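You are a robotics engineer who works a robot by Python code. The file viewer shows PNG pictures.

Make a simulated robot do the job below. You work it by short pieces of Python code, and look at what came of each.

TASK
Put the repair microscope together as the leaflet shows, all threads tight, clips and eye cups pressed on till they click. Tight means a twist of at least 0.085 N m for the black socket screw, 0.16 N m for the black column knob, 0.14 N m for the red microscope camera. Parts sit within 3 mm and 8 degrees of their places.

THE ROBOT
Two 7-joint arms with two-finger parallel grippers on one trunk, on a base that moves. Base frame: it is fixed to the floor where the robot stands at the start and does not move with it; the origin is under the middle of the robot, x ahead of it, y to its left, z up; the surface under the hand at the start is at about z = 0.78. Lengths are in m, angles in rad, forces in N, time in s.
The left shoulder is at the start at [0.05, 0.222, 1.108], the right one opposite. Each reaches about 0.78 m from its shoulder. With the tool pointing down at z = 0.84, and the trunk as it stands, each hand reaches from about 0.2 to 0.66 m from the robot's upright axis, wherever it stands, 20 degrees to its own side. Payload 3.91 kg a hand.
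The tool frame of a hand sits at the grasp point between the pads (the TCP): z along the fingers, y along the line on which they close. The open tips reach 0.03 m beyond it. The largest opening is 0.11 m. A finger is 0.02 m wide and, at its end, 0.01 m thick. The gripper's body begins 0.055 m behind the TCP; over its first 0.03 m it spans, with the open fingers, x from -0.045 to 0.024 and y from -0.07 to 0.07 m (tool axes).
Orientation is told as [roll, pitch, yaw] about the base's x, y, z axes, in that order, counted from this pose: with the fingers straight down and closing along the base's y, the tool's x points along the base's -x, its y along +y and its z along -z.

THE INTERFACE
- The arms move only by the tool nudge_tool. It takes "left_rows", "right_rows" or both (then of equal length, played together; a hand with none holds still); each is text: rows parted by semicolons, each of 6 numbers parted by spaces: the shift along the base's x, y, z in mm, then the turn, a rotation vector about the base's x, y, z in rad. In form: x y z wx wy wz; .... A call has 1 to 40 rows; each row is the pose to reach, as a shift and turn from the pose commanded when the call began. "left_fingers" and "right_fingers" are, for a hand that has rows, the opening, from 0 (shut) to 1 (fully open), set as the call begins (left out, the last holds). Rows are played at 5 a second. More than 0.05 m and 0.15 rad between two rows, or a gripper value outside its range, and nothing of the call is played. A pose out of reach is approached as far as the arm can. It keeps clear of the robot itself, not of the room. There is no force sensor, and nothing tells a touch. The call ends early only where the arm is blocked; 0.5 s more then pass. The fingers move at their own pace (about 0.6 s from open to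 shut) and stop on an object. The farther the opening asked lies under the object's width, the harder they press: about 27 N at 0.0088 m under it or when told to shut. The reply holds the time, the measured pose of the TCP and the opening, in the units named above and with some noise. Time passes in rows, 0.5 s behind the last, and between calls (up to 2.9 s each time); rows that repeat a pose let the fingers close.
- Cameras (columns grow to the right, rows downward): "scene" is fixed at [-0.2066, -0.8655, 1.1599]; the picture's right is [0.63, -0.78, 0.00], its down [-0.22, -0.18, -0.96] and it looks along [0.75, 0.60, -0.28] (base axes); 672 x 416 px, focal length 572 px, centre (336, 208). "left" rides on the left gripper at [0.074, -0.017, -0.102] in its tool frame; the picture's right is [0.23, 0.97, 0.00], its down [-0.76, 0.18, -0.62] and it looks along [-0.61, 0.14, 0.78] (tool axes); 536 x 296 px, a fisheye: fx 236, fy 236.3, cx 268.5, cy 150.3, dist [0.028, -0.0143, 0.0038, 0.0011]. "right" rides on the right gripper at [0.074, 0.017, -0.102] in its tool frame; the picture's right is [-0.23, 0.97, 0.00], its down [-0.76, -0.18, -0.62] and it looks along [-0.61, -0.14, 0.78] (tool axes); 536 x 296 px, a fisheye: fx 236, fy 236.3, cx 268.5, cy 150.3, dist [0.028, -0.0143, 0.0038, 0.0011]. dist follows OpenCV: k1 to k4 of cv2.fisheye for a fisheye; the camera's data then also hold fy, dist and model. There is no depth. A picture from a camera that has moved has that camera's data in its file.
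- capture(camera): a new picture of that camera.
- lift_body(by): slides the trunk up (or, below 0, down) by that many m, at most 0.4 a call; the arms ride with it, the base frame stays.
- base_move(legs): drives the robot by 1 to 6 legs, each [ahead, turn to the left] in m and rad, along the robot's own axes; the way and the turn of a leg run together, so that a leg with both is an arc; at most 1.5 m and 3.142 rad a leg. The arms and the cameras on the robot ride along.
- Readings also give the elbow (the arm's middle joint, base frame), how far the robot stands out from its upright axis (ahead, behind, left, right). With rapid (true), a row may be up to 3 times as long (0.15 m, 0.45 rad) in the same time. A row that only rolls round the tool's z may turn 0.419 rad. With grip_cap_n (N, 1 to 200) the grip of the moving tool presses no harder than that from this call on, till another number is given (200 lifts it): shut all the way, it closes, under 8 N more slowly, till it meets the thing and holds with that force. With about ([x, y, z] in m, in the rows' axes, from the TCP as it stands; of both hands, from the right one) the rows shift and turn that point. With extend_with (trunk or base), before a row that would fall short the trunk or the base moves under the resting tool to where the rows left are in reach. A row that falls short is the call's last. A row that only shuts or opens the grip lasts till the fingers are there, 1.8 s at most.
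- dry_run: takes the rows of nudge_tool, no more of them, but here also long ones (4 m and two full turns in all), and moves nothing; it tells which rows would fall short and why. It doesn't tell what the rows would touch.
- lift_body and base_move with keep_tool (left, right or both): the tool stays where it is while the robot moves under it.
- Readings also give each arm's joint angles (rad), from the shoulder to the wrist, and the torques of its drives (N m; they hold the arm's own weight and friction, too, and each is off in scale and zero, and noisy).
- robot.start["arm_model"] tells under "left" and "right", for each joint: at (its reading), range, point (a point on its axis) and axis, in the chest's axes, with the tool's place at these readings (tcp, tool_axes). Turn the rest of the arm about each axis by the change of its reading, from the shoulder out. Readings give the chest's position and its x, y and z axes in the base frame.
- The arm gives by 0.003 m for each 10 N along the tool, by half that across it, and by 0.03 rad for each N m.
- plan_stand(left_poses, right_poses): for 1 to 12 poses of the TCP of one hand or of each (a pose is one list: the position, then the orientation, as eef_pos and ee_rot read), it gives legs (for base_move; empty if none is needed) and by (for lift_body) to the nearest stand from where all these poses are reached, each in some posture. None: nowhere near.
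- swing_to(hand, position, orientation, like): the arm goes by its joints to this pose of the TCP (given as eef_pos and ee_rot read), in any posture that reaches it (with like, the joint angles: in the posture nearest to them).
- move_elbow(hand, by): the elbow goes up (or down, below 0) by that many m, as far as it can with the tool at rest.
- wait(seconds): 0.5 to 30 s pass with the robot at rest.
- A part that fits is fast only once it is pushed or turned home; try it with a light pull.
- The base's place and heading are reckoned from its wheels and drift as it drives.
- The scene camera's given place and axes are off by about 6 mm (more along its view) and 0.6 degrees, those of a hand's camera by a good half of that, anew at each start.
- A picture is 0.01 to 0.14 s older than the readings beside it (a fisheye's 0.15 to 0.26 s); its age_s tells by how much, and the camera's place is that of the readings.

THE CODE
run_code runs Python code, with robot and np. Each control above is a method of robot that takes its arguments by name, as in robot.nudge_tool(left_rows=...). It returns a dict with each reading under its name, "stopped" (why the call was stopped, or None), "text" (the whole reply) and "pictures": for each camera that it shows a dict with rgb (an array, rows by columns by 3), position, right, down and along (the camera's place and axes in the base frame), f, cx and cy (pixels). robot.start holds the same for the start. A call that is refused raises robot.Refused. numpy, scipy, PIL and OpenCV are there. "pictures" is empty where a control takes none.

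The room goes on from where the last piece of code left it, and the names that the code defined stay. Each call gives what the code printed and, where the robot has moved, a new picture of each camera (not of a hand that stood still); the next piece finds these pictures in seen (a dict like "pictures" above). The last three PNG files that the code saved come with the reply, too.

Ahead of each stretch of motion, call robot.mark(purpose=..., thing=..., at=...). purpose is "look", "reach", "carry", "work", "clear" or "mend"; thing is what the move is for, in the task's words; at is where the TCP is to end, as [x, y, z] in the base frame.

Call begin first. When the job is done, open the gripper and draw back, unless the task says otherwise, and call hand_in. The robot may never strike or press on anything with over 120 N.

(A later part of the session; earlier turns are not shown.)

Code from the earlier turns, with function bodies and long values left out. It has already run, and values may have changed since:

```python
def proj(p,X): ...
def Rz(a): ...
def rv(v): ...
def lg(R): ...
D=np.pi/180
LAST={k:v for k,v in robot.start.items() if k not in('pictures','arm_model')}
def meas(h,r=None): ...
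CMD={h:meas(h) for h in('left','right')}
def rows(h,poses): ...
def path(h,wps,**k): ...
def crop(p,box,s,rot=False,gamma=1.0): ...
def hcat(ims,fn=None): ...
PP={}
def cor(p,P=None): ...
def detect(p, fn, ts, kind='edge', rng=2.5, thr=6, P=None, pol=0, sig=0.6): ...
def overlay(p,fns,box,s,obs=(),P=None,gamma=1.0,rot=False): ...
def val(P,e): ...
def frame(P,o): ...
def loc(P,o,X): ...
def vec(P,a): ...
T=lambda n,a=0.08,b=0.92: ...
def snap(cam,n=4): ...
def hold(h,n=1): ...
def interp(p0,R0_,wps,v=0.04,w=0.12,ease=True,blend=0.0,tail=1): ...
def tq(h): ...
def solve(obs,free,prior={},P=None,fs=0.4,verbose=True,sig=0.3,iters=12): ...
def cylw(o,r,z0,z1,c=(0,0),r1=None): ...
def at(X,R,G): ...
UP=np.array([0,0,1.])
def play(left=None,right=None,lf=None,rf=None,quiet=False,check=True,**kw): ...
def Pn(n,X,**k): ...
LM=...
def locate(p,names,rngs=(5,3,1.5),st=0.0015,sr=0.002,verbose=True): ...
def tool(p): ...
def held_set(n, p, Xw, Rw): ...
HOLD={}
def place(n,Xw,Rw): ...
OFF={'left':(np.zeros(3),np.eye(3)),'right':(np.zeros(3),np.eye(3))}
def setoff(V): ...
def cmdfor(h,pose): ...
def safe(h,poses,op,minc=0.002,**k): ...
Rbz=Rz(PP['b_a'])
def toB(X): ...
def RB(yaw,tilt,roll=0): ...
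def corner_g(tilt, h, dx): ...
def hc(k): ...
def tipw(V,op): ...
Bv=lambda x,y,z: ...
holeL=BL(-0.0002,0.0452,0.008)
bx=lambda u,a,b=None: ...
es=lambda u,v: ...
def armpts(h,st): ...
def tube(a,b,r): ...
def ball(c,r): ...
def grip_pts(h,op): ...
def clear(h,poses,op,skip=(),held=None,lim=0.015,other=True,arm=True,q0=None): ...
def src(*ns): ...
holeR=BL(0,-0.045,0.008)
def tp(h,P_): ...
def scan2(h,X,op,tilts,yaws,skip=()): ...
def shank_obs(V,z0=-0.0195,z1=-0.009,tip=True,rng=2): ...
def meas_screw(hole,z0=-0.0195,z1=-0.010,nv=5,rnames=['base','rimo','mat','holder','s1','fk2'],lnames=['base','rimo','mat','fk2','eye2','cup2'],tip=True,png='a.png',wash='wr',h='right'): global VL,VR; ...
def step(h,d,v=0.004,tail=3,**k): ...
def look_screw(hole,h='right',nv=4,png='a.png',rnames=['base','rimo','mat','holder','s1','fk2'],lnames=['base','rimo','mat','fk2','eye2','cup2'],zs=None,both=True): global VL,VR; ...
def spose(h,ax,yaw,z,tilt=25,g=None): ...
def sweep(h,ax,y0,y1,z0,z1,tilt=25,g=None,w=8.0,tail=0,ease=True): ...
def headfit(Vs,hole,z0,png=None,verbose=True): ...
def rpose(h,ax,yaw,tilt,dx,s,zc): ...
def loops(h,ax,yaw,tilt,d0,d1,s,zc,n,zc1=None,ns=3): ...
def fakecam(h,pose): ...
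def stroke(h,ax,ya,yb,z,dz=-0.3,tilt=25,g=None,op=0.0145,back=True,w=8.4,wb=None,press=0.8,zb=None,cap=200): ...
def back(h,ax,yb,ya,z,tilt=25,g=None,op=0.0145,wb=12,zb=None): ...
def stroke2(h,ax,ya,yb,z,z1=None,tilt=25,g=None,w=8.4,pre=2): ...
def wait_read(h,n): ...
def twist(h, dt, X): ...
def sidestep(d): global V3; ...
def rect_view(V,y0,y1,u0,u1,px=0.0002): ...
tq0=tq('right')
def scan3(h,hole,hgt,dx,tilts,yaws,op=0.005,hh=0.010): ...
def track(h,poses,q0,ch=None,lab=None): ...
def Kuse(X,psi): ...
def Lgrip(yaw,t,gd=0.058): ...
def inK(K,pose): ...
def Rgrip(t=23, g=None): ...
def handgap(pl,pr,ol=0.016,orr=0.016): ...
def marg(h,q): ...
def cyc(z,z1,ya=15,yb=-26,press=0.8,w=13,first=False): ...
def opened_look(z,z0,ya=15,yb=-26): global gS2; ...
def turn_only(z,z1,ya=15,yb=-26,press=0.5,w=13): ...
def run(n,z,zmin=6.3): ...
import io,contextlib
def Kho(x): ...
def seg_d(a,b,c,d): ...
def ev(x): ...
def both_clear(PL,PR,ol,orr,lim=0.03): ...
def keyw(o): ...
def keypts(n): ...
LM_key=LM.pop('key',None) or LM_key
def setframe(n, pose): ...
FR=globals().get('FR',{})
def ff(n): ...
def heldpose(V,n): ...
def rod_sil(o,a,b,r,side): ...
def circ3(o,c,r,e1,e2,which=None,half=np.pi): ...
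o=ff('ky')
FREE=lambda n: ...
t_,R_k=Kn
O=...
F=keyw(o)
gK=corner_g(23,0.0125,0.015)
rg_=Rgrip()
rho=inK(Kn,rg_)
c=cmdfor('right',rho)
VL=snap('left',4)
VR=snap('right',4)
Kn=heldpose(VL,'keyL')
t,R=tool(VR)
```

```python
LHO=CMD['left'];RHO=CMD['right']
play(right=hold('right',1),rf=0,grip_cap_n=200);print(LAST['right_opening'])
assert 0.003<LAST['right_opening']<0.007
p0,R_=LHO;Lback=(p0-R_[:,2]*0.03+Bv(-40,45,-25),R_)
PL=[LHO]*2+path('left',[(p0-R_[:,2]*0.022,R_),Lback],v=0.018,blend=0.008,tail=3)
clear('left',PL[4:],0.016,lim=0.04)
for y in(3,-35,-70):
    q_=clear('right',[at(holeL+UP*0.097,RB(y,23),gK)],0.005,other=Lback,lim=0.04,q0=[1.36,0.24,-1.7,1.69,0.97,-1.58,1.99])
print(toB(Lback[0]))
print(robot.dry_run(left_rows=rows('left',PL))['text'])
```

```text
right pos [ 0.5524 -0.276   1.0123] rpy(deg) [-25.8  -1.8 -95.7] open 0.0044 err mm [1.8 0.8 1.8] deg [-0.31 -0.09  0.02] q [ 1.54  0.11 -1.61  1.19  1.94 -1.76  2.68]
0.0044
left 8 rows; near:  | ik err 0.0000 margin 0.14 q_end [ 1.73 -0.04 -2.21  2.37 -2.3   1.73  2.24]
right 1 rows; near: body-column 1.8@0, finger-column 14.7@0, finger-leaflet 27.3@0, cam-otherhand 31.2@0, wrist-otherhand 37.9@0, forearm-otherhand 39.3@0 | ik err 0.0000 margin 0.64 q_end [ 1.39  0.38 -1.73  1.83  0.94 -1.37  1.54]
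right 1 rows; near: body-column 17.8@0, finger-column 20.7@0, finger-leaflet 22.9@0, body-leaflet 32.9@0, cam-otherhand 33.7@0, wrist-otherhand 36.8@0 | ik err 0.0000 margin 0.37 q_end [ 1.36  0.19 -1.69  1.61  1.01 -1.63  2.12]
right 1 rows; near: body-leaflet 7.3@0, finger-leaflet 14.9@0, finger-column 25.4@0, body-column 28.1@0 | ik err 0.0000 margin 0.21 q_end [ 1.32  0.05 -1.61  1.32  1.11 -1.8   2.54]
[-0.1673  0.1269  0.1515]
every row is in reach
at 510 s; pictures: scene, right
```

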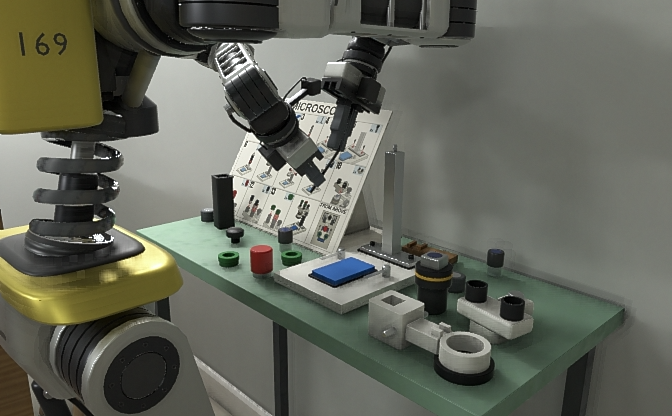

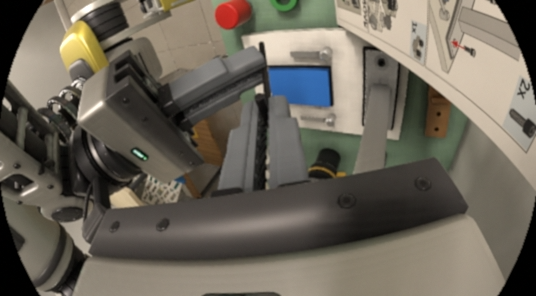

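```python
robot.mark(purpose='clear',thing='hex key',at=[float(x) for x in Lback[0]])
play(left=PL,lf=0.016/0.11)
VL=snap('left',4);VR=snap('right',4)
LN2=['base','rimo','mat','fk2','eye2','eye1','zoom','holder']
locate(VL,LN2);locate(VR,['base','rimo','mat','red','holder'])
t,R=tool(VR);HOLD['keyR']=(gK.copy(),rg_[1].T);setframe('ky',heldpose(VR,'keyR'))
hcat([overlay(VL,F,(200,0,400,130),4,gamma=0.7),overlay(VR,F+tipw(VR,0.005),(210,15,330,145),4,gamma=0.6)],'a.png')
```

```text
left pos [ 0.4397 -0.2111  0.9504] rpy(deg) [-24.3  39.  147.8] open 0.0155 err mm [-1.   1.5  1.4] deg [-0.48  0.27 -0.01] q [ 1.65  0.01 -2.18  2.37 -2.36  1.79  2.19]
v173 left exact [ 0.4414 -0.2119  0.9491] rpy [-24.43  38.92 147.83] err mm [0.71 0.7  0.13] deg [-0.34  0.29  0.15] open 0.0155
v174 right exact [ 0.5509 -0.2751  1.0089] rpy [-26.    -1.69 -95.6 ] err mm [ 0.33  1.69 -1.64] deg [-0.21  0.06  0.1 ] open 0.0044
n 235 mad px 0.25 v173_tx=-1.3(0.3) v173_rx=2.2(1.1) v173_ty=-1.2(0.3) v173_ry=4.5(1.0) v173_tz=-1.8(0.2) v173_rz=1.7(0.6)
n 182 mad px 0.24 v174_tx=-1.6(0.4) v174_rx=-1.8(1.3) v174_ty=-2.2(0.5) v174_ry=0.9(1.3) v174_tz=-0.9(0.3) v174_rz=3.3(0.9)
at 513 s; pictures: scene, left, a.png
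```

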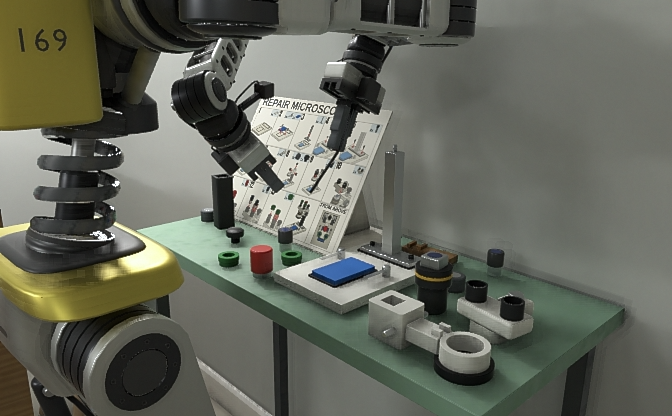

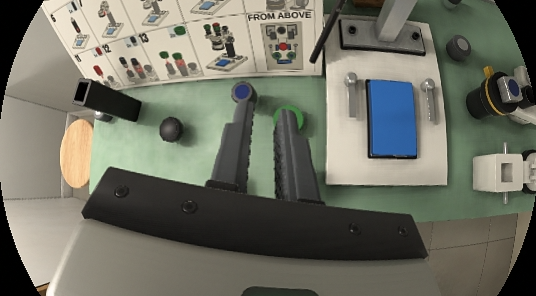

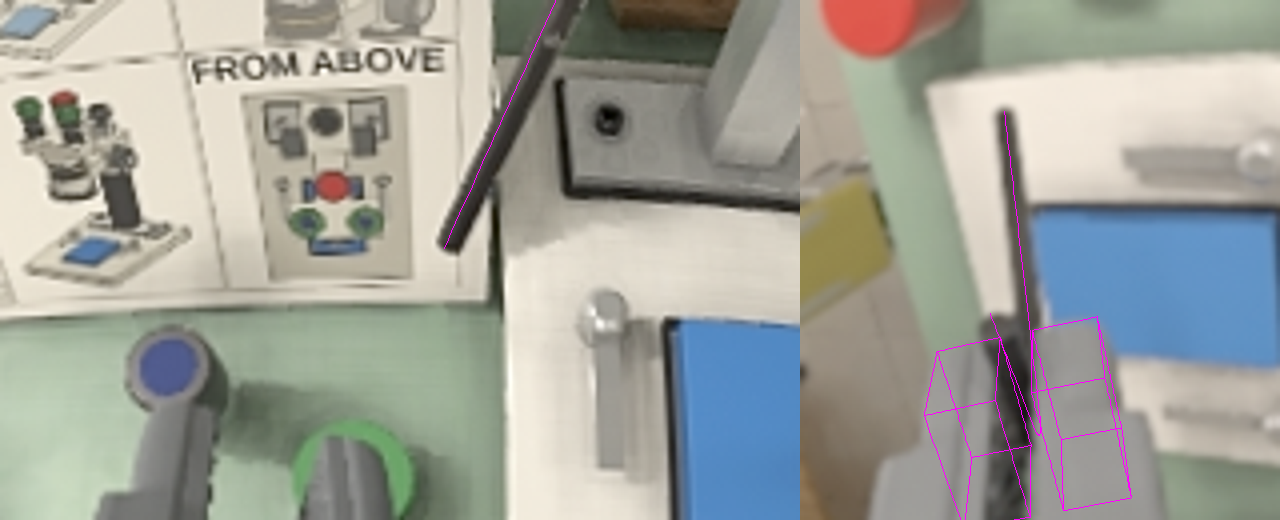

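```python
def keyfit(Vs,n='keyR',V0=None,free_len=True,lim=(0.035,0.088),verbose=True,sp=0.0015):
    V0=V0 or Vs[0];setframe('ky',heldpose(V0,n));o=ff('ky');pr={'ky_u':(0,0.004),'ky_v':(0,0.002),'ky_w':(0,0.012),'ky_x':(PP['ky_x'],sp),'ky_y':(PP['ky_y'],sp),'ky_z':(PP['ky_z'],sp*0.5),'kL':(PP['kL'],0.001)}
    for rng in(3,2,1.2):
        O=[]
        for V in Vs:
            l0=lim[0] if V is not V0 else 0.05
            O+=[detect(V,rod_sil(o,(0,l0,0),(0,lim[1],0),'kr',s),T(10),'edge',rng,8) for s in(1,-1)]
            if free_len:O+=[detect(V,circ3(o,(0,'kL',0),'kr',(1,0,0),(0,0,1),'near',0.7),T(4),'edge',rng,8)]
        solve(O,FREE('ky')+(['kL'] if free_len else []),pr,verbose=verbose and rng<1.5)
    return O
O=keyfit([VR,VL]);Kn=ff('ky')(PP);held_set('keyR',VR,*Kn);print(HOLD['keyR'][0],np.round(lg(HOLD['keyR'][1]@rg_[1])/D,2))
topL=holeL+Bv(-0.07,-0.3,7.0);topR=holeR+Bv(-0.1,0.05,6.9)
def kpose(top,psi,z):
    # hand pose that puts the upright key's tip z mm above the screw's top
    K=Kuse(top+UP*(z*1e-3+PP['kL']),psi);return place('keyR',*K)
setoff(VR);OFF['right']=(np.array([-0.0010,-0.0012,-0.0008]),np.eye(3))
fin=kpose(topL,-5,8);mid=kpose(topL+Bv(-40,5,0),-45,45)
P_=path('right',[cmdfor('right',mid),cmdfor('right',kpose(topL+Bv(-8,0,0),-12,18)),cmdfor('right',fin)],v=0.02,w=0.12,blend=0.015,tail=3)
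safe('right',tp('right',P_),0.005,held=keypts('keyR'),lim=0.03,minc=0.003);both_clear([CMD['left']],P_,0.016,0.005)
robot.mark(purpose='carry',thing='hex key',at=[float(x) for x in fin[0]])
play(right=P_)
VL=snap('left',5);VR=snap('right',5);RN2=['base','rimo','mat','fk2','eye2','holder']
locate(VL,LN2);locate(VR,RN2);setframe('ky',heldpose(VR,'keyR'));Pn('ss',topL,rx=0,ry=0)
F=keyw(ff('ky'))+cylw('ss','s_r','-s_h',0)
u=proj(cor(VR),topL+UP*0.012);uL=proj(cor(VL),topL+UP*0.005)
hcat([overlay(VR,F,bx(u,30,30),11,gamma=0.7),overlay(VL,F,bx(uL,30,30),11,gamma=0.7)],'a.png')
```

```text
n 46 mad px 0.34 ky_x=537.8(0.3) ky_y=-287.7(0.4) ky_z=987.2(0.5) ky_u=-0.1(3.3) ky_v=0.0(2.0) ky_w=-10.4(3.7) kL=92.1(0.7)
[-0.0105 -0.0001  0.0239] [-0.01  0.6   0.  ]
right 20 rows; near: held-scrL 7.6@16, body-column 12.1@16, held-washL 13.0@16, held-column 14.6@16, finger-column 16.1@16, wrist-otherhand 19.2@9, wrist-otherarm 22.2@8, held-base 22.9@16, forearm-otherhand 23.5@11, cam-otherhand 26.1@11, finger-leaflet 29.4@16 | ik err 0.0000 margin 0.30 q_end [ 1.4   0.34 -1.73  1.81  0.94 -1.44  1.69]
two arms: hands 24@9, Lhand-Rarm 22@10, Rhand-Larm 32@8, arms 40@8
right pos [ 0.5754 -0.3122  0.9306] rpy(deg) [ -0.  -23.7 -13.5] open 0.0044 err mm [-0.9  0.3 -0.5] deg [-0.01 -0.07 -0.07] q [ 1.65  0.27 -1.99  1.82  1.11 -1.24  1.82]
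v175 left exact [ 0.4415 -0.2119  0.9493] rpy [-24.44  38.93 147.84] err mm [0.73 0.7  0.34] deg [-0.34  0.28  0.15] open 0.0155
v176 right exact [ 0.5756 -0.3134  0.9304] rpy [ -0.05 -23.56 -13.36] err mm [-0.73 -0.92 -0.68] deg [-0.03  0.05  0.08] open 0.0044
n 161 mad px 0.25 v175_tx=-1.7(0.4) v175_rx=3.5(1.1) v175_ty=-1.9(0.4) v175_ry=3.4(1.1) v175_tz=-1.4(0.3) v175_rz=1.2(0.6)
n 157 mad px 0.18 v176_tx=0.3(0.3) v176_rx=1.3(1.1) v176_ty=-0.4(0.3) v176_ry=1.3(1.0) v176_tz=0.2(0.2) v176_rz=1.1(0.8)
at 517 s; pictures: scene, right, a.png
```

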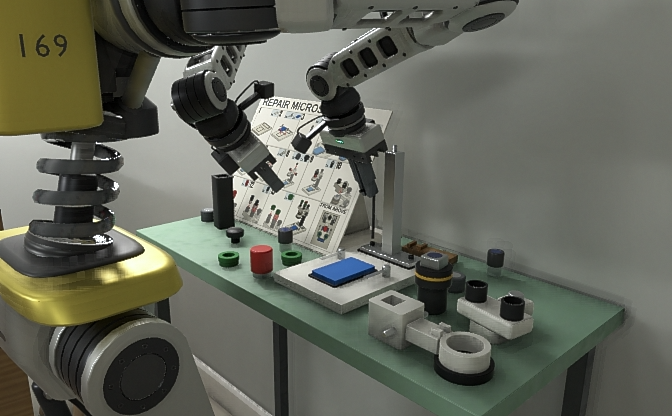

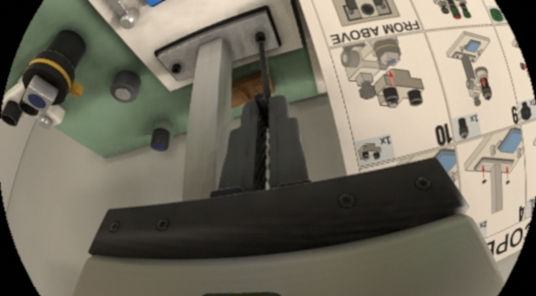

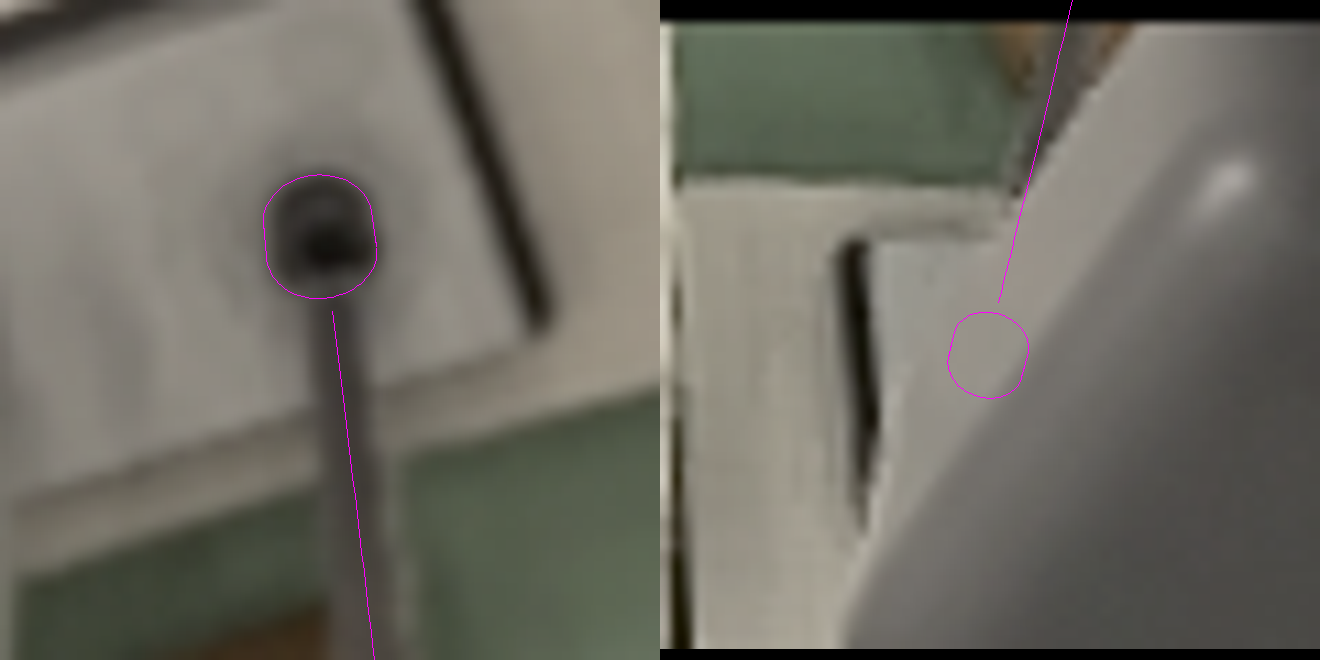

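```python
def scene_lat(S,X0,z0,z1,half=4.5,n=14):
    # sideways place (mm, picture's right) of a dark upright thing near X0, at heights z0..z1 above it
    q=cor(S);d=X0-q['position'];d[2]=0;d/=np.linalg.norm(d);r=np.cross(d,UP);s=np.arange(-half-3,half+3.01,0.2);out=[];g=(S['rgb'].astype(float)/255).mean(2)**1.5
    from scipy.ndimage import map_coordinates
    for z in np.linspace(z0,z1,n):
        uv=proj(q,X0+UP*z*1e-3+r*s[:,None]*1e-3);pr=map_coordinates(g,[uv[:,1]-.5,uv[:,0]-.5],order=1)
        i=pr[np.abs(s)<half].argmin()+np.argmax(np.abs(s)<half);lo=pr[i];e=[]
        for sg in(-1,1):
            seg_=pr[i::sg];ss=s[i::sg];bg=seg_[:int(half*1.3/0.2)].max();j=np.argmax(seg_>(lo+bg)/2);f=((lo+bg)/2-seg_[j-1])/(seg_[j]-seg_[j-1]+1e-9);e.append(ss[j-1]+(ss[j]-ss[j-1])*f)
        out.append((z,(e[0]+e[1])/2,e[1]-e[0]))
    return np.array(out),r
S=snap('scene',8);u=proj(cor(S),topL+UP*0.03)
hcat([crop(S,bx(u,22,30),12),overlay(S,F,bx(u,22,30),12)],'a.png')
a,r_=scene_lat(S,topL,12,70);b,_=scene_lat(S,topL,-4,-1,half=7,n=4);print(np.round(a,2).T,np.round(b,2).T,r_@Rbz)
Kn=heldpose(VR,'keyR');tipK=Kn[0]+Kn[1][:,1]*PP['kL'];print('tip-top',np.round((tipK-topL)@Rbz*1000,2),'lat',(tipK-topL)@r_*1000,'lean',np.round(Kn[1][:,1]@Rbz/D,2))
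O=keyfit([VR],free_len=False,lim=(0.05,0.086));Kn2=ff('ky')(PP);print('tip-top (rod fit)',np.round((Kn2[0]+Kn2[1][:,1]*PP['kL']-topL)@Rbz*1000,2))
```

```text
[[12.   16.46 20.92 25.38 29.85 34.31 38.77 43.23 47.69 52.15 56.62 61.08 65.54 70.  ]
 [ 0.86  1.42  1.18  1.44  1.3   1.48  1.38  1.37  1.3   1.16  1.06  0.95  0.95  0.83]
 [ 5.04  4.88  4.95  4.94  5.5   4.89  4.93  5.13  5.06  4.99  5.06  5.1   4.86  4.93]] [[-4.   -3.   -2.   -1.  ]
 [ 0.8   0.7   0.68  0.89]
 [ 8.75  8.94  8.97  9.28]] [ 0.6801 -0.7331  0.    ]
tip-top [0.25 0.29 8.05] lat -0.04099304075000957 lean [ -0.13   0.03 -57.3 ]
n 14 mad px 0.36 ky_x=594.8(1.3) ky_y=-319.1(0.6) ky_z=912.6(0.7) ky_u=-0.9(3.5) ky_v=-0.0(2.0) ky_w=4.5(11.8)
tip-top (rod fit) [ 1.22 -0.52  8.05]
at 517 s; pictures: a.png
```

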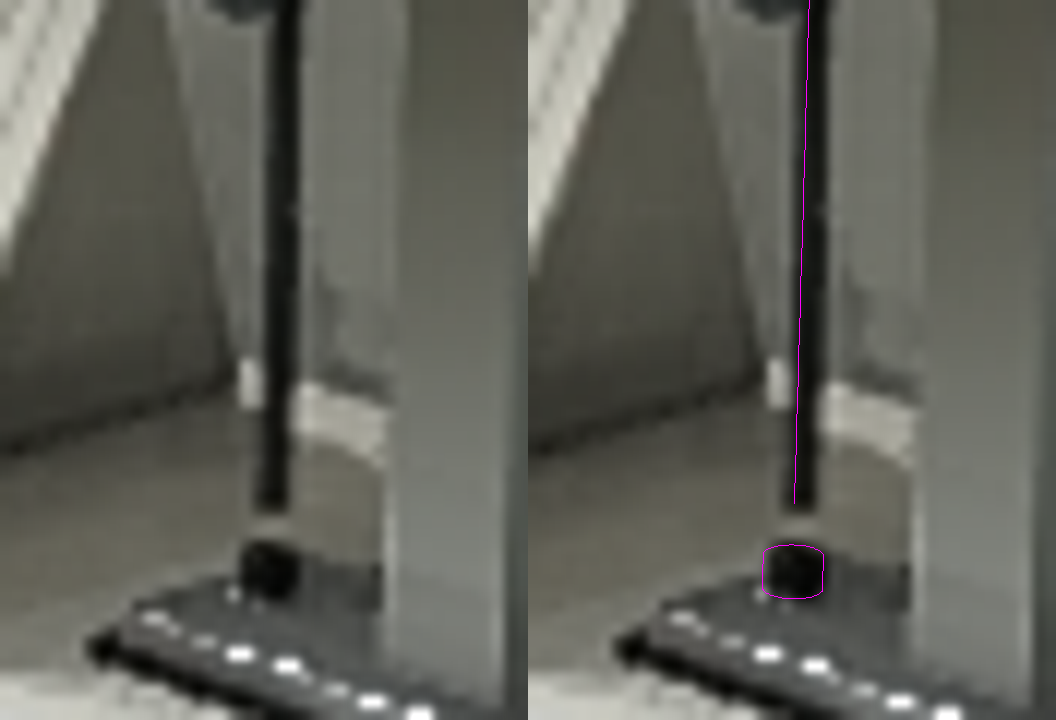

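```python
def rel_lat(V,top,z0,z1,zt,hz=(-3.5,-1),n=10,verbose=False):
    a,r=scene_lat(V,top,z0,z1,half=4.5,n=n);b,_=scene_lat(V,top,*hz,half=7,n=4)
    ok=np.abs(a[:,2]-np.median(a[:,2]))<0.45;c=np.polyfit(a[ok,0],a[ok,1],1)
    if verbose:print(np.round(a,2).T,np.round(b,2).T)
    return np.polyval(c,zt)-np.median(b[:,1]),c[0],r,np.median(b[:,1])
def tip_off(top,VRr,S,zt,z0=14,z1=55,verbose=False):
    l1,s1,r1,h1=rel_lat(VRr,top,z0,z1-10,zt,verbose=verbose);l2,s2,r2,h2=rel_lat(S,top,z0,z1+10,zt,verbose=verbose)
    A=np.array([r1@Rbz,r2@Rbz])[:,:2];x=np.linalg.solve(A,[l1,l2]);s=np.linalg.solve(A,[s1,s2])
    print('tip off (mm)',np.round(x,2),'lean of top (deg)',np.round(s/D,1),'| lat %.2f %.2f head %.2f %.2f'%(l1,l2,h1,h2));return x
x=tip_off(topL,VR,S,8,verbose=True)
```

```text
[[14.   17.44 20.89 24.33 27.78 31.22 34.67 38.11 41.56 45.  ]
 [-0.33 -0.15  0.12 -0.25 -0.17 -0.33 -0.5  -0.23  4.77  4.36]
 [ 5.18  4.8   5.17  4.29  4.28  3.88  3.03  3.22  4.11  4.08]] [[-3.5  -2.67 -1.83 -1.  ]
 [-0.33 -0.34 -0.39 -0.39]
 [ 9.59  9.63  9.73  9.72]]
[[14.   19.67 25.33 31.   36.67 42.33 48.   53.67 59.33 65.  ]
 [ 1.06  1.22  1.43  1.4   1.43  1.36  1.3   1.05  1.    0.94]
 [ 4.59  5.01  4.93  5.18  4.9   5.08  5.06  4.91  5.11  4.88]] [[-3.5  -2.67 -1.83 -1.  ]
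 [ 0.77  0.67  0.7   0.89]
 [ 8.81  9.02  9.04  9.28]]
tip off (mm) [5.36 4.09] lean of top (deg) [-14.5 -13. ] | lat -5.20 0.65 head -0.36 0.74
at 517 s; pictures: none, as the robot has not moved
```

```python
def rel_lat(V,top,z0,z1,zt,hz=(-3.5,-1),n=10,verbose=False,slope=True):
    a,r=scene_lat(V,top,z0,z1,half=4.5,n=n);b,_=scene_lat(V,top,*hz,half=7,n=4)
    ok=(np.abs(a[:,2]-4.9)<0.8)&(np.abs(a[:,1]-np.median(a[:,1]))<0.9);ok=ok if ok.sum()>2 else np.ones(len(a),bool)
    c=np.polyfit(a[ok,0],a[ok,1],1) if slope else [0,np.median(a[ok,1])]
    if verbose:print(np.round(a,2).T,np.round(b,2).T)
    return np.polyval(c,zt)-np.median(b[:,1]),c[0],r,np.median(b[:,1])
def tip_off(top,VRr,S,zt,verbose=False):
    l1,s1,r1,h1=rel_lat(VRr,top,13,28,zt,verbose=verbose,slope=False);l2,s2,r2,h2=rel_lat(S,top,12,65,zt,verbose=verbose)
    A=np.array([r1@Rbz,r2@Rbz])[:,:2];x=np.linalg.solve(A,[l1,l2])
    print('   tip off (mm)',np.round(x,2),'scene lean %.1f | lat %.2f %.2f head %.2f %.2f'%(s2/D,l1,l2,h1,h2));return x
def keylook(top,names,png=None,nv=3):
    global VR,S
    s_=io.StringIO()
    with contextlib.redirect_stdout(s_):VR=snap('right',nv);S=snap('scene',4);locate(VR,names,verbose=False)
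    Kn=heldpose(VR,'keyR');tipK=(Kn[0]+Kn[1][:,1]*PP['kL']-top)@Rbz*1000;t,R=tool(VR)
    print('tip by hand',np.round(tipK,2),'true-cmd',np.round((t-CMD['right'][0])@Rbz*1000,1),'tq',tq('right'),'open',LAST['right_opening'],twist('right',tq('right')-tq0,top))
    try:tip_off(top,VR,S,0)
    except Exception as ex:print(ex)
    if png:
        setframe('ky',Kn);Pn('ss',top,rx=0,ry=0);F=keyw(ff('ky'))+cylw('ss','s_r','-s_h',0)
        hcat([crop(VR,bx(proj(cor(VR),top+UP*0.02),20,28),11,gamma=0.6),overlay(VR,F,bx(proj(cor(VR),top+UP*0.02),20,28),11,gamma=0.6),crop(S,bx(proj(cor(S),top+UP*0.022),16,22),14)],png)
    return tipK
tq0=tq('right');p0,R_=CMD['right']
robot.mark(purpose='work',thing='black socket screw',at=[float(x) for x in p0-UP*0.01])
play(right=[(p0+Bv(*d),R_) for d in[(-0.4,0.1,-1.5),(-0.7,0.2,-4),(-0.7,0.2,-6),(-0.7,0.2,-7.5),(-0.7,0.2,-8.8),(-0.7,0.2,-9.8),(-0.7,0.2,-9.8),(-0.7,0.2,-9.8)]],quiet=True)
keylook(topL,RN2,'a.png')
```

```text
tip by hand [-0.33  0.47 -1.91] true-cmd [-0.2 -1.1 -0.9] tq [13.77  0.25  5.66  0.58 -0.22  0.01 -0.11] open 0.0044 (array([-0.3,  0. ,  0.9]), np.float64(-0.063))
   tip off (mm) [-0.89 -0.11] scene lean 0.2 | lat 0.32 -0.52 head -0.47 0.74
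at 519 s; pictures: scene, right, a.png
```

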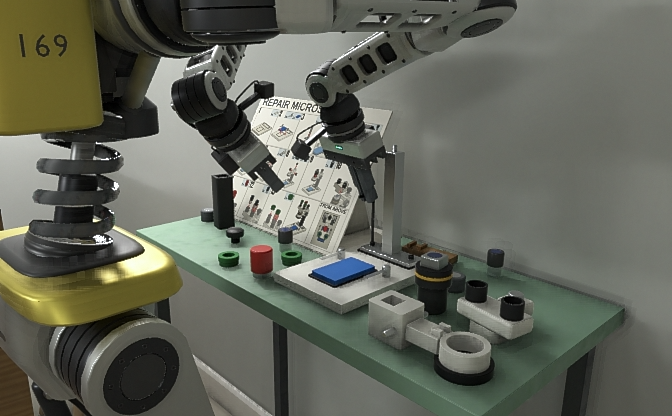

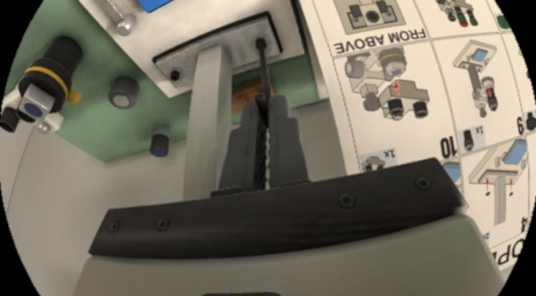

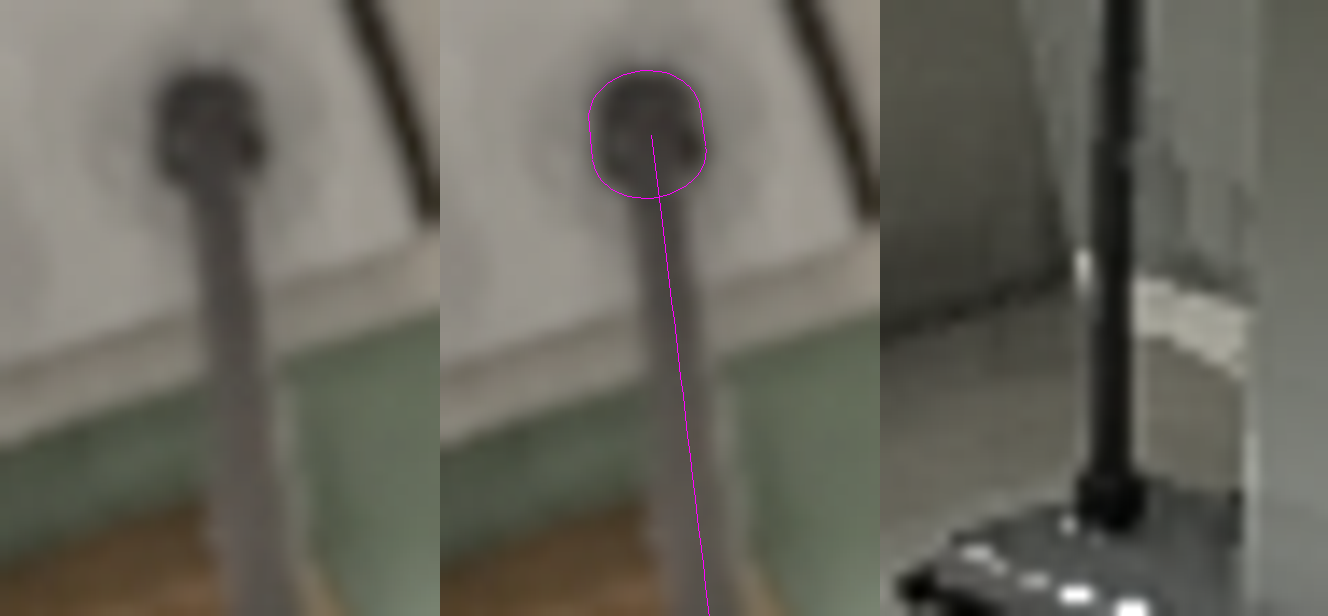

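```python
step('right',(0.2,0,-2.5),v=0.0015,quiet=True)
keylook(topL,RN2,'a.png')
```

```text
tip by hand [-0.    1.31 -2.18] true-cmd [-0.2 -0.2  1.3] tq [12.36  0.44  4.77  0.38 -0.21  0.17 -0.06] open 0.0044 (array([ 0.9,  0.5, -3.3]), np.float64(-0.026))
   tip off (mm) [-0.17  0.1 ] scene lean -0.8 | lat -0.05 -0.19 head -0.31 0.76
at 520 s; pictures: scene, a.png
```

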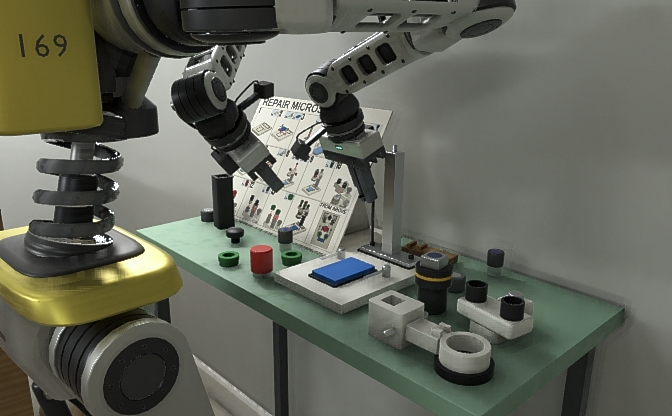

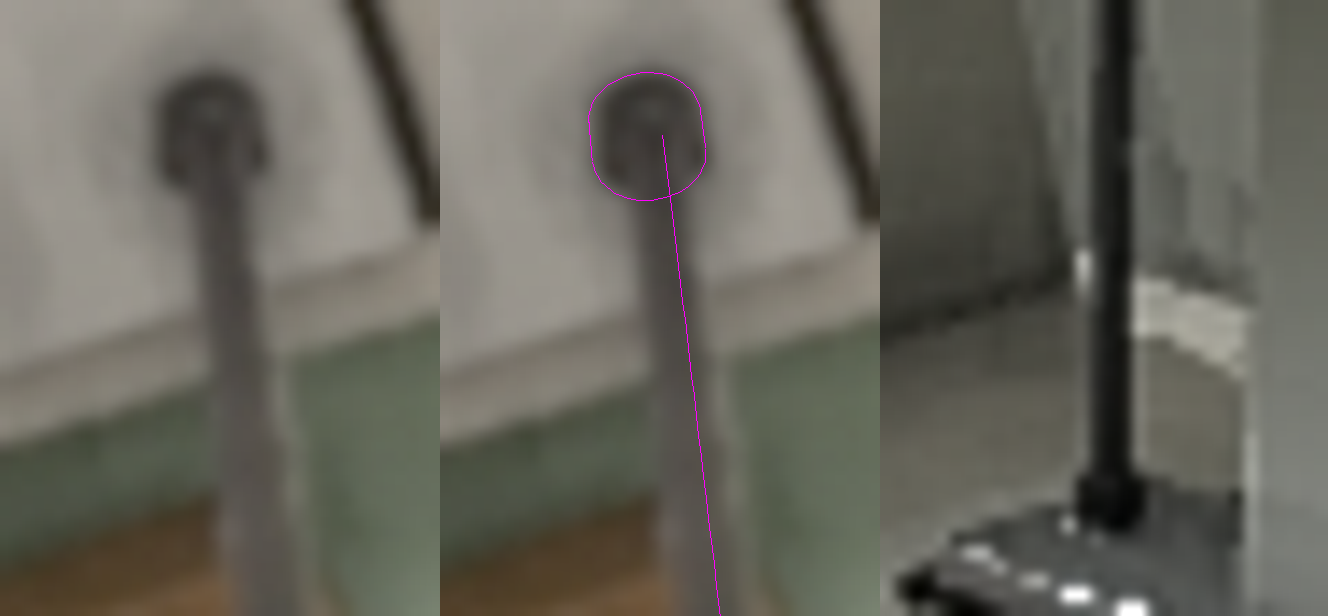

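```python
def cmdtip():
    p,R=CMD['right'];g,Rg=HOLD['keyR'];return p+R@(g+Rg[:,1]*PP['kL'])
def kturn(deg,dz=0,n=None,tail=1):
    c=cmdtip();p,R=CMD['right'];n=n or max(1,int(np.ceil(abs(deg)/3)));out=[]
    for i in range(1,n+1):
        Q=Rz(-deg*D*i/n);out.append((c+Q@(p-c)+UP*dz*1e-3*i/n,Q@R))
    play(right=out+[out[-1]]*tail,quiet=True,check=False);PSI[0]-=deg
    print('psi %.0f'%PSI[0],'yaw err %.2f'%(lg(meas('right')[1]@CMD['right'][1].T)[2]/D),end=' ')
PSI=[-5.]
for i in range(4):
    kturn(4,tail=2);tk=keylook(topL,RN2,'a.png')
    if tq('right')[6]>0.09 or LAST['right_opening']>0.0056:break
```

```text
psi -9 yaw err -0.04 tip by hand [ 0.03  1.35 -1.99] true-cmd [-0.2 -0.4  1.5] tq [11.95  0.34  4.76  0.14 -0.24  0.09 -0.04] open 0.0044 (array([ 1.2,  0.3, -3.6]), np.float64(-0.001))
   tip off (mm) [-0.25  0.12] scene lean -0.3 | lat -0.04 -0.26 head -0.37 0.73
psi -13 yaw err 0.07 tip by hand [-0.06  1.46 -1.77] true-cmd [-0.5 -0.5  1.7] tq [12.17  1.13  4.69 -0.35 -0.28  0.09 -0.09] open 0.0044 (array([ 1.7, -0. , -4.1]), np.float64(-0.049))
   tip off (mm) [-0.18  0.18] scene lean -0.1 | lat -0.11 -0.26 head -0.21 0.74
psi -17 yaw err 0.77 tip by hand [-0.03  1.47 -1.54] true-cmd [-0.7 -0.8  1.9] tq [11.68  0.2   4.56  0.2  -0.06  0.11  0.16] open 0.0044 (array([ 0.8,  0.4, -4.2]), np.float64(0.211))
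   tip off (mm) [-0.3   0.28] scene lean 0.2 | lat -0.13 -0.41 head -0.31 0.80
at 523 s; pictures: scene, right, a.png
```

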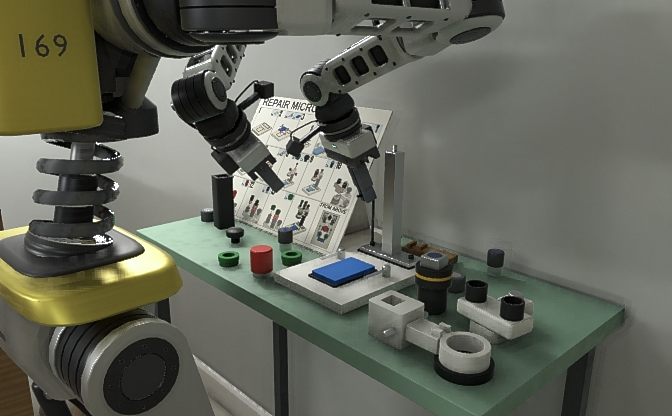

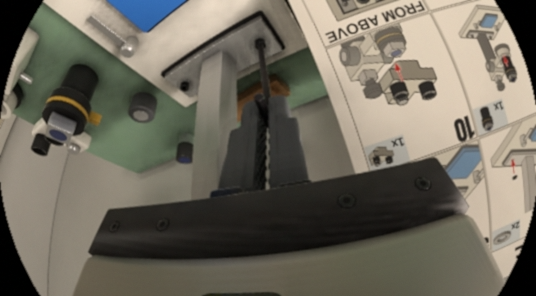

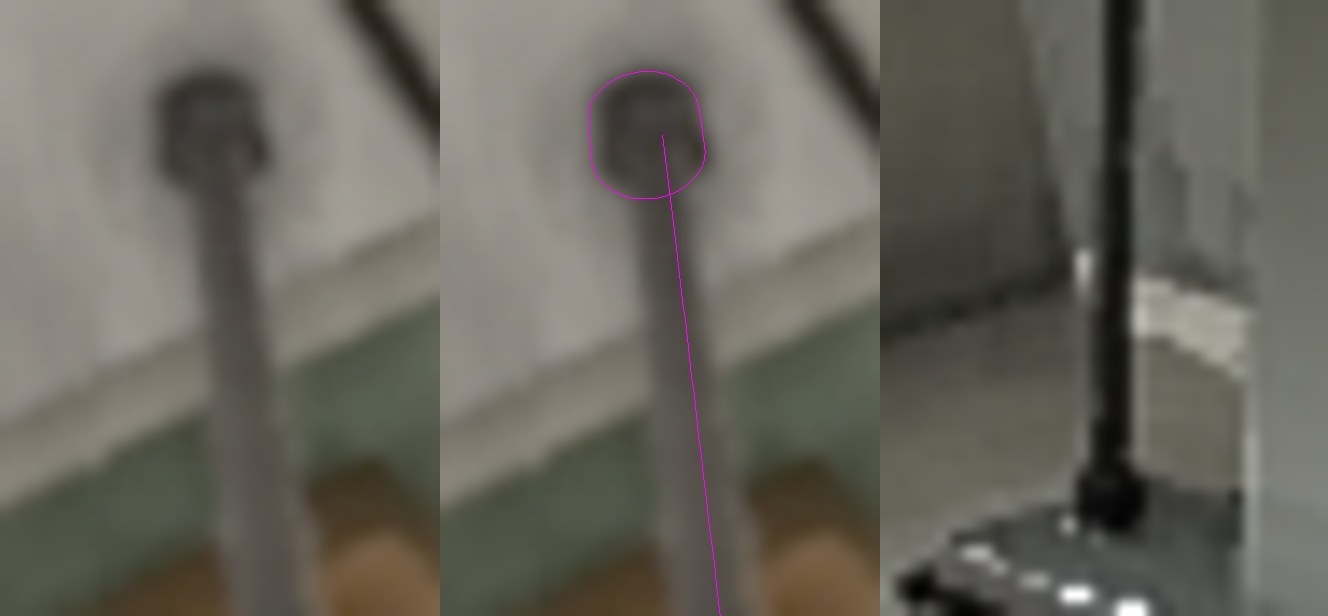

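```python
c=cmdtip();p,R=CMD['right'];Q=Rz(6*D);e1=(c+Q@(p-c),Q@R);Qh=Rz(3*D)
P0=[(c+Qh@(p-c),Qh@R),e1]+[(e1[0]+UP*z_*1e-3,e1[1]) for z_ in(1.5,3.5,6.5)]
play(right=P0+[P0[-1]],quiet=True);keylook(topL,RN2,'a.png')
fin=kpose(topR,95,8)
P_=path('right',[cmdfor('right',kpose(topL+Bv(-10,0,0),-8,18)),cmdfor('right',kpose(topL+Bv(-42,-25,0),12,24)),cmdfor('right',kpose(topR+Bv(-36,10,0),50,24)),cmdfor('right',kpose(topR+Bv(-5,-4,0),85,16)),cmdfor('right',fin)],v=0.02,w=0.13,blend=0.012,tail=3)
safe('right',tp('right',P_),0.005,held=keypts('keyR'),lim=0.025,minc=0.003);both_clear([CMD['left']],P_,0.016,0.005)
```

```text
tip by hand [-0.48  0.57  0.33] true-cmd [-0.7 -0.9 -2.7] tq [13.83  1.01  5.59  0.53 -0.2  -0.07 -0.11] open 0.0044 (array([-0.3, -0.3,  0.9]), np.float64(-0.052))
   tip off (mm) [-0.63 -0.09] scene lean -0.7 | lat 0.29 -0.37 head -0.41 0.75
right 20 rows; near: held-scrR 7.8@16, held-scrL 10.1@0, held-washR 12.9@16, held-column 14.5@16, finger-column 14.9@1, held-washL 15.5@0, cam-otherhand 15.5@2, body-column 20.4@0, held-base 22.8@16 | ik err 0.0000 margin 0.38 q_end [ 1.19  0.79 -1.38  1.64  1.61 -1.23 -0.85]
two arms: hands 18@2, Lhand-Rarm 27@1, Rhand-Larm 76@1, arms 82@1
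at 524 s; pictures: scene, right, a.png
```

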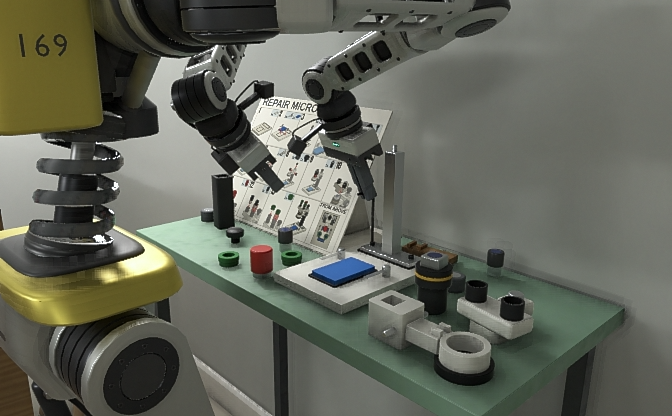

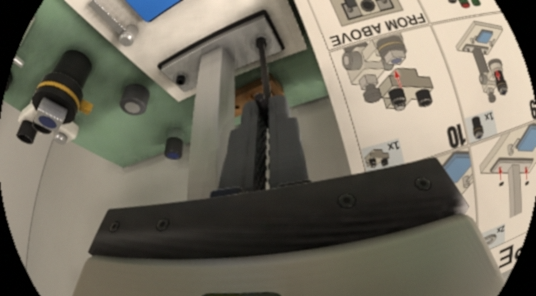

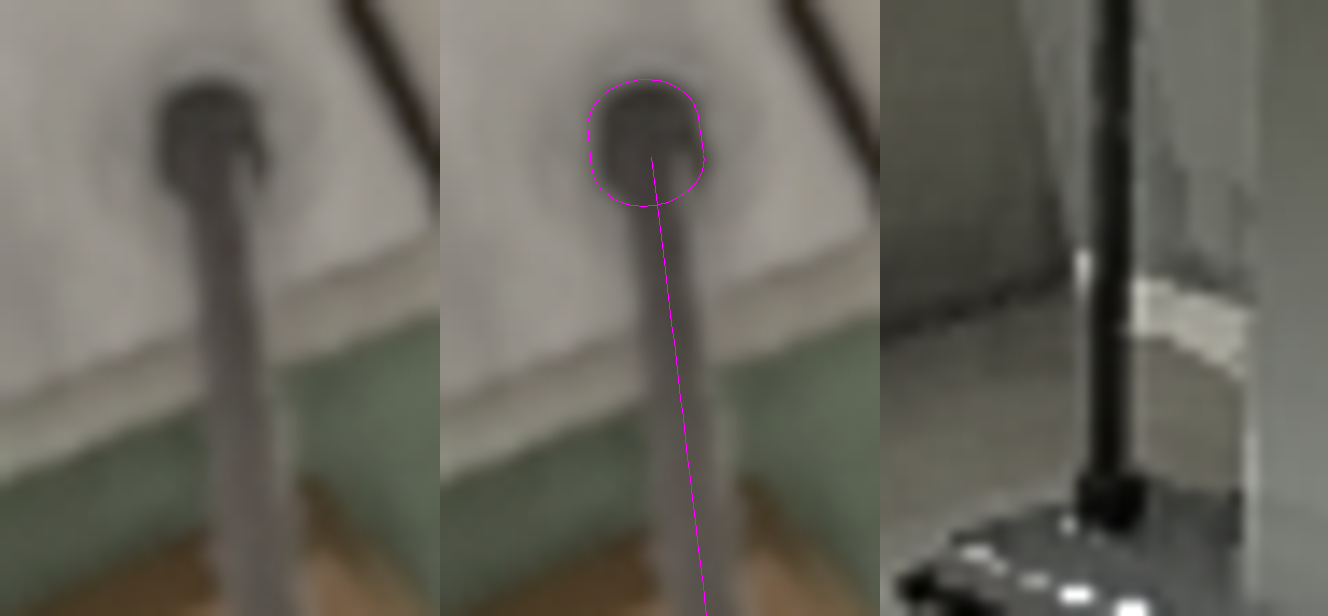

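```python
p0,R_=CMD['right'];up=(p0+UP*0.005,R_)
P_=[(p0+UP*0.002,R_),up]+interp(*up,[(p0+UP*0.012,R_),cmdfor('right',kpose(topL+Bv(-12,-2,0),-6,20)),cmdfor('right',kpose(topL+Bv(-42,-28,0),14,24)),cmdfor('right',kpose(topR+Bv(-36,10,0),50,24)),cmdfor('right',kpose(topR+Bv(-5,-4,0),85,16)),cmdfor('right',fin)],v=0.02,w=0.13,blend=0.01,tail=3)
safe('right',tp('right',P_),0.005,held=keypts('keyR'),lim=0.02,minc=0.002)
robot.mark(purpose='carry',thing='hex key',at=[float(x) for x in fin[0]])
play(right=P_);tq0=tq('right')
RN3=['base','rimo','mat','holder','fk2']
keylook(topR,RN3,'a.png')
VL=snap('left',5);locate(VL,LN2,verbose=False);F=keyw(ff('ky'))+cylw('ss','s_r','-s_h',0)
hcat([overlay(VL,F,bx(proj(cor(VL),topR+UP*0.01),30,30),11)],'b.png');x=tip_off(topR,VR,S,8,verbose=True)
```

```text
right 22 rows; near: held-scrL 3.8@0, held-scrR 7.8@18, held-washL 9.2@0, held-column 10.8@0, held-washR 12.9@18, finger-column 13.7@4, body-column 14.4@0, cam-otherhand 17.3@4, held-base 19.1@0 | ik err 0.0000 margin 0.38 q_end [ 1.19  0.79 -1.37  1.64  1.6  -1.23 -0.85]
right pos [ 0.5804 -0.4253  0.9311] rpy(deg) [ -0.2 -23.6  86.5] open 0.0044 err mm [-0.2 -0.2  0.1] deg [-0.   -0.15 -0.1 ] q [ 1.64  0.74 -2.01  1.64  1.95 -0.89 -0.92]
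tip by hand [-0.89  1.96  7.94] true-cmd [-1.7  0.1 -1. ] tq [12.93 -0.26  5.8   0.24  0.3   0.39 -0.06] open 0.0044 (array([0., 0., 0.]), np.float64(-0.0))
   tip off (mm) [0.69 2.57] scene lean -0.3 | lat 0.53 -1.57 head -0.37 0.37
v192 left exact [ 0.4413 -0.2119  0.9493] rpy [-24.44  38.93 147.82] err mm [0.62 0.7  0.33] deg [-0.34  0.28  0.13] open 0.0155
[[13.   14.67 16.33 18.   19.67 21.33 23.   24.67 26.33 28.  ]
 [ 0.01  0.12  0.16 -0.04  0.12  0.16  0.24  0.27  0.33  0.4 ]
 [ 6.67  6.73  6.71  6.45  6.45  6.4   6.61  6.63  6.78  6.82]] [[-3.5  -2.67 -1.83 -1.  ]
 [-0.39 -0.37 -0.35 -0.37]
 [ 9.43  9.47  9.51  9.59]]
[[12.   17.89 23.78 29.67 35.56 41.44 47.33 53.22 59.11 65.  ]
 [-1.05 -1.4  -1.63 -1.71 -1.07 -1.02 -1.2  -1.4  -1.52 -1.75]
 [ 4.58  4.75  4.52  4.69  4.71  4.64  4.71  4.8   4.69  4.76]] [[-3.5  -2.67 -1.83 -1.  ]
 [ 0.42  0.39  0.35  0.35]
 [ 9.55  9.55  9.57  9.5 ]]
   tip off (mm) [0.69 2.62] scene lean -0.3 | lat 0.53 -1.61 head -0.37 0.37
at 529 s; pictures: scene, right, a.png, b.png
```

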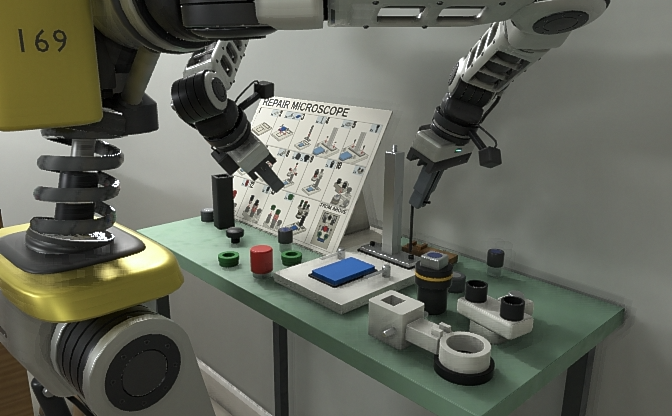

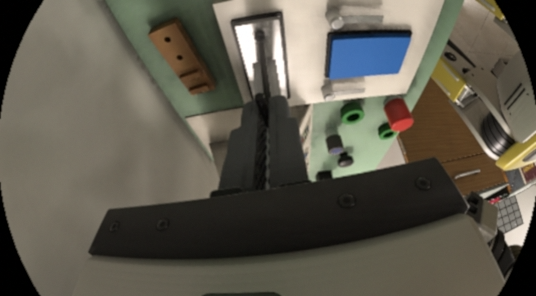

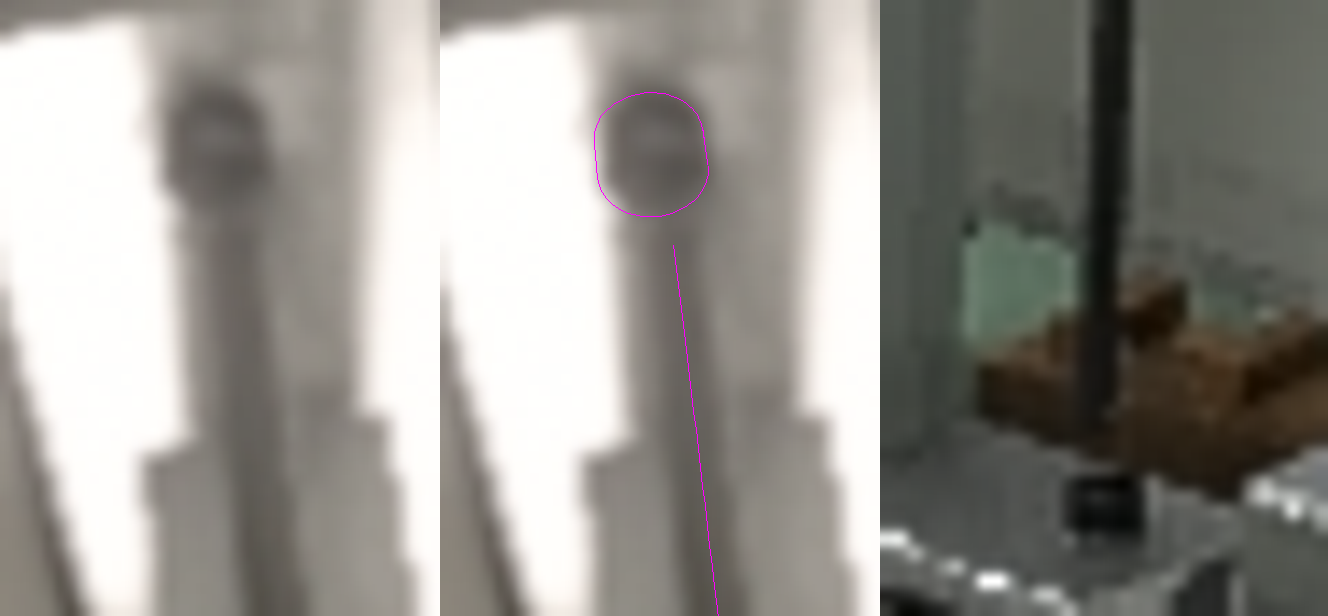

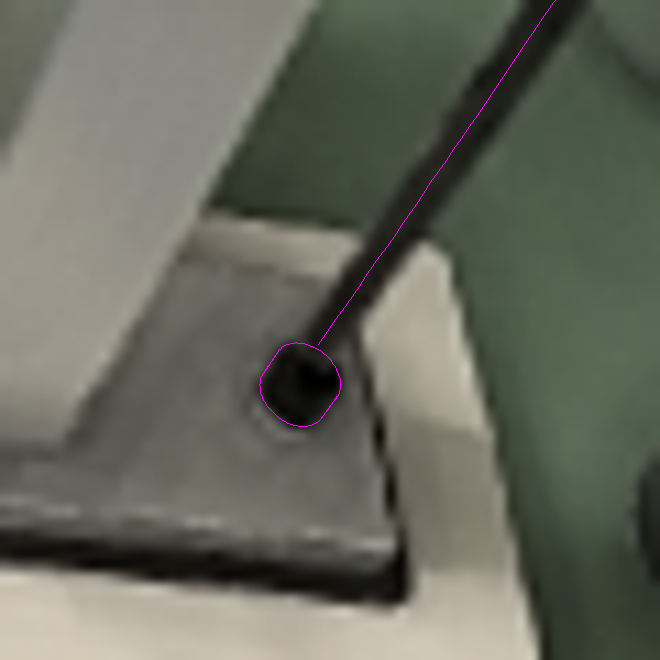

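```python
p0,R_=CMD['right']
robot.mark(purpose='work',thing='black socket screw',at=[float(x) for x in p0-UP*0.01])
play(right=[(p0+Bv(*d),R_) for d in[(0.2,-1.0,-1.5),(0.4,-1.7,-4),(0.4,-1.7,-6),(0.4,-1.7,-7.5),(0.4,-1.7,-8.8),(0.4,-1.7,-10),(0.4,-1.7,-10),(0.4,-1.7,-10)]],quiet=True)
keylook(topR,RN3,'a.png');PSI=[95.]
def left_lat(top):
    global VL
    s_=io.StringIO()
    with contextlib.redirect_stdout(s_):VL=snap('left',4);locate(VL,LN2,verbose=False)
    l1,s1,r1,h1=rel_lat(VL,top,14,50,0);l2,s2,r2,h2=rel_lat(S,top,12,65,0);A=np.array([r1@Rbz,r2@Rbz])[:,:2];print('   left+scene: tip off',np.round(np.linalg.solve(A,[l1,l2]),2),'lat %.2f %.2f'%(l1,l2),np.round(r1@Rbz,2))
left_lat(topR)
```

```text
tip by hand [ 0.26 -0.04  0.25] true-cmd [-1.  -0.3  1.3] tq [11.13  0.05  4.2   0.4   0.06  0.29 -0.05] open 0.0044 (array([ 0.2,  0.5, -4.9]), np.float64(0.02))
   tip off (mm) [1.29 0.8 ] scene lean 0.0 | lat 1.25 0.18 head -0.77 0.42
   left+scene: tip off [-0.17 -0.37] lat 0.39 0.18 [-0.62 -0.78  0.  ]
at 530 s; pictures: scene, right, a.png
```

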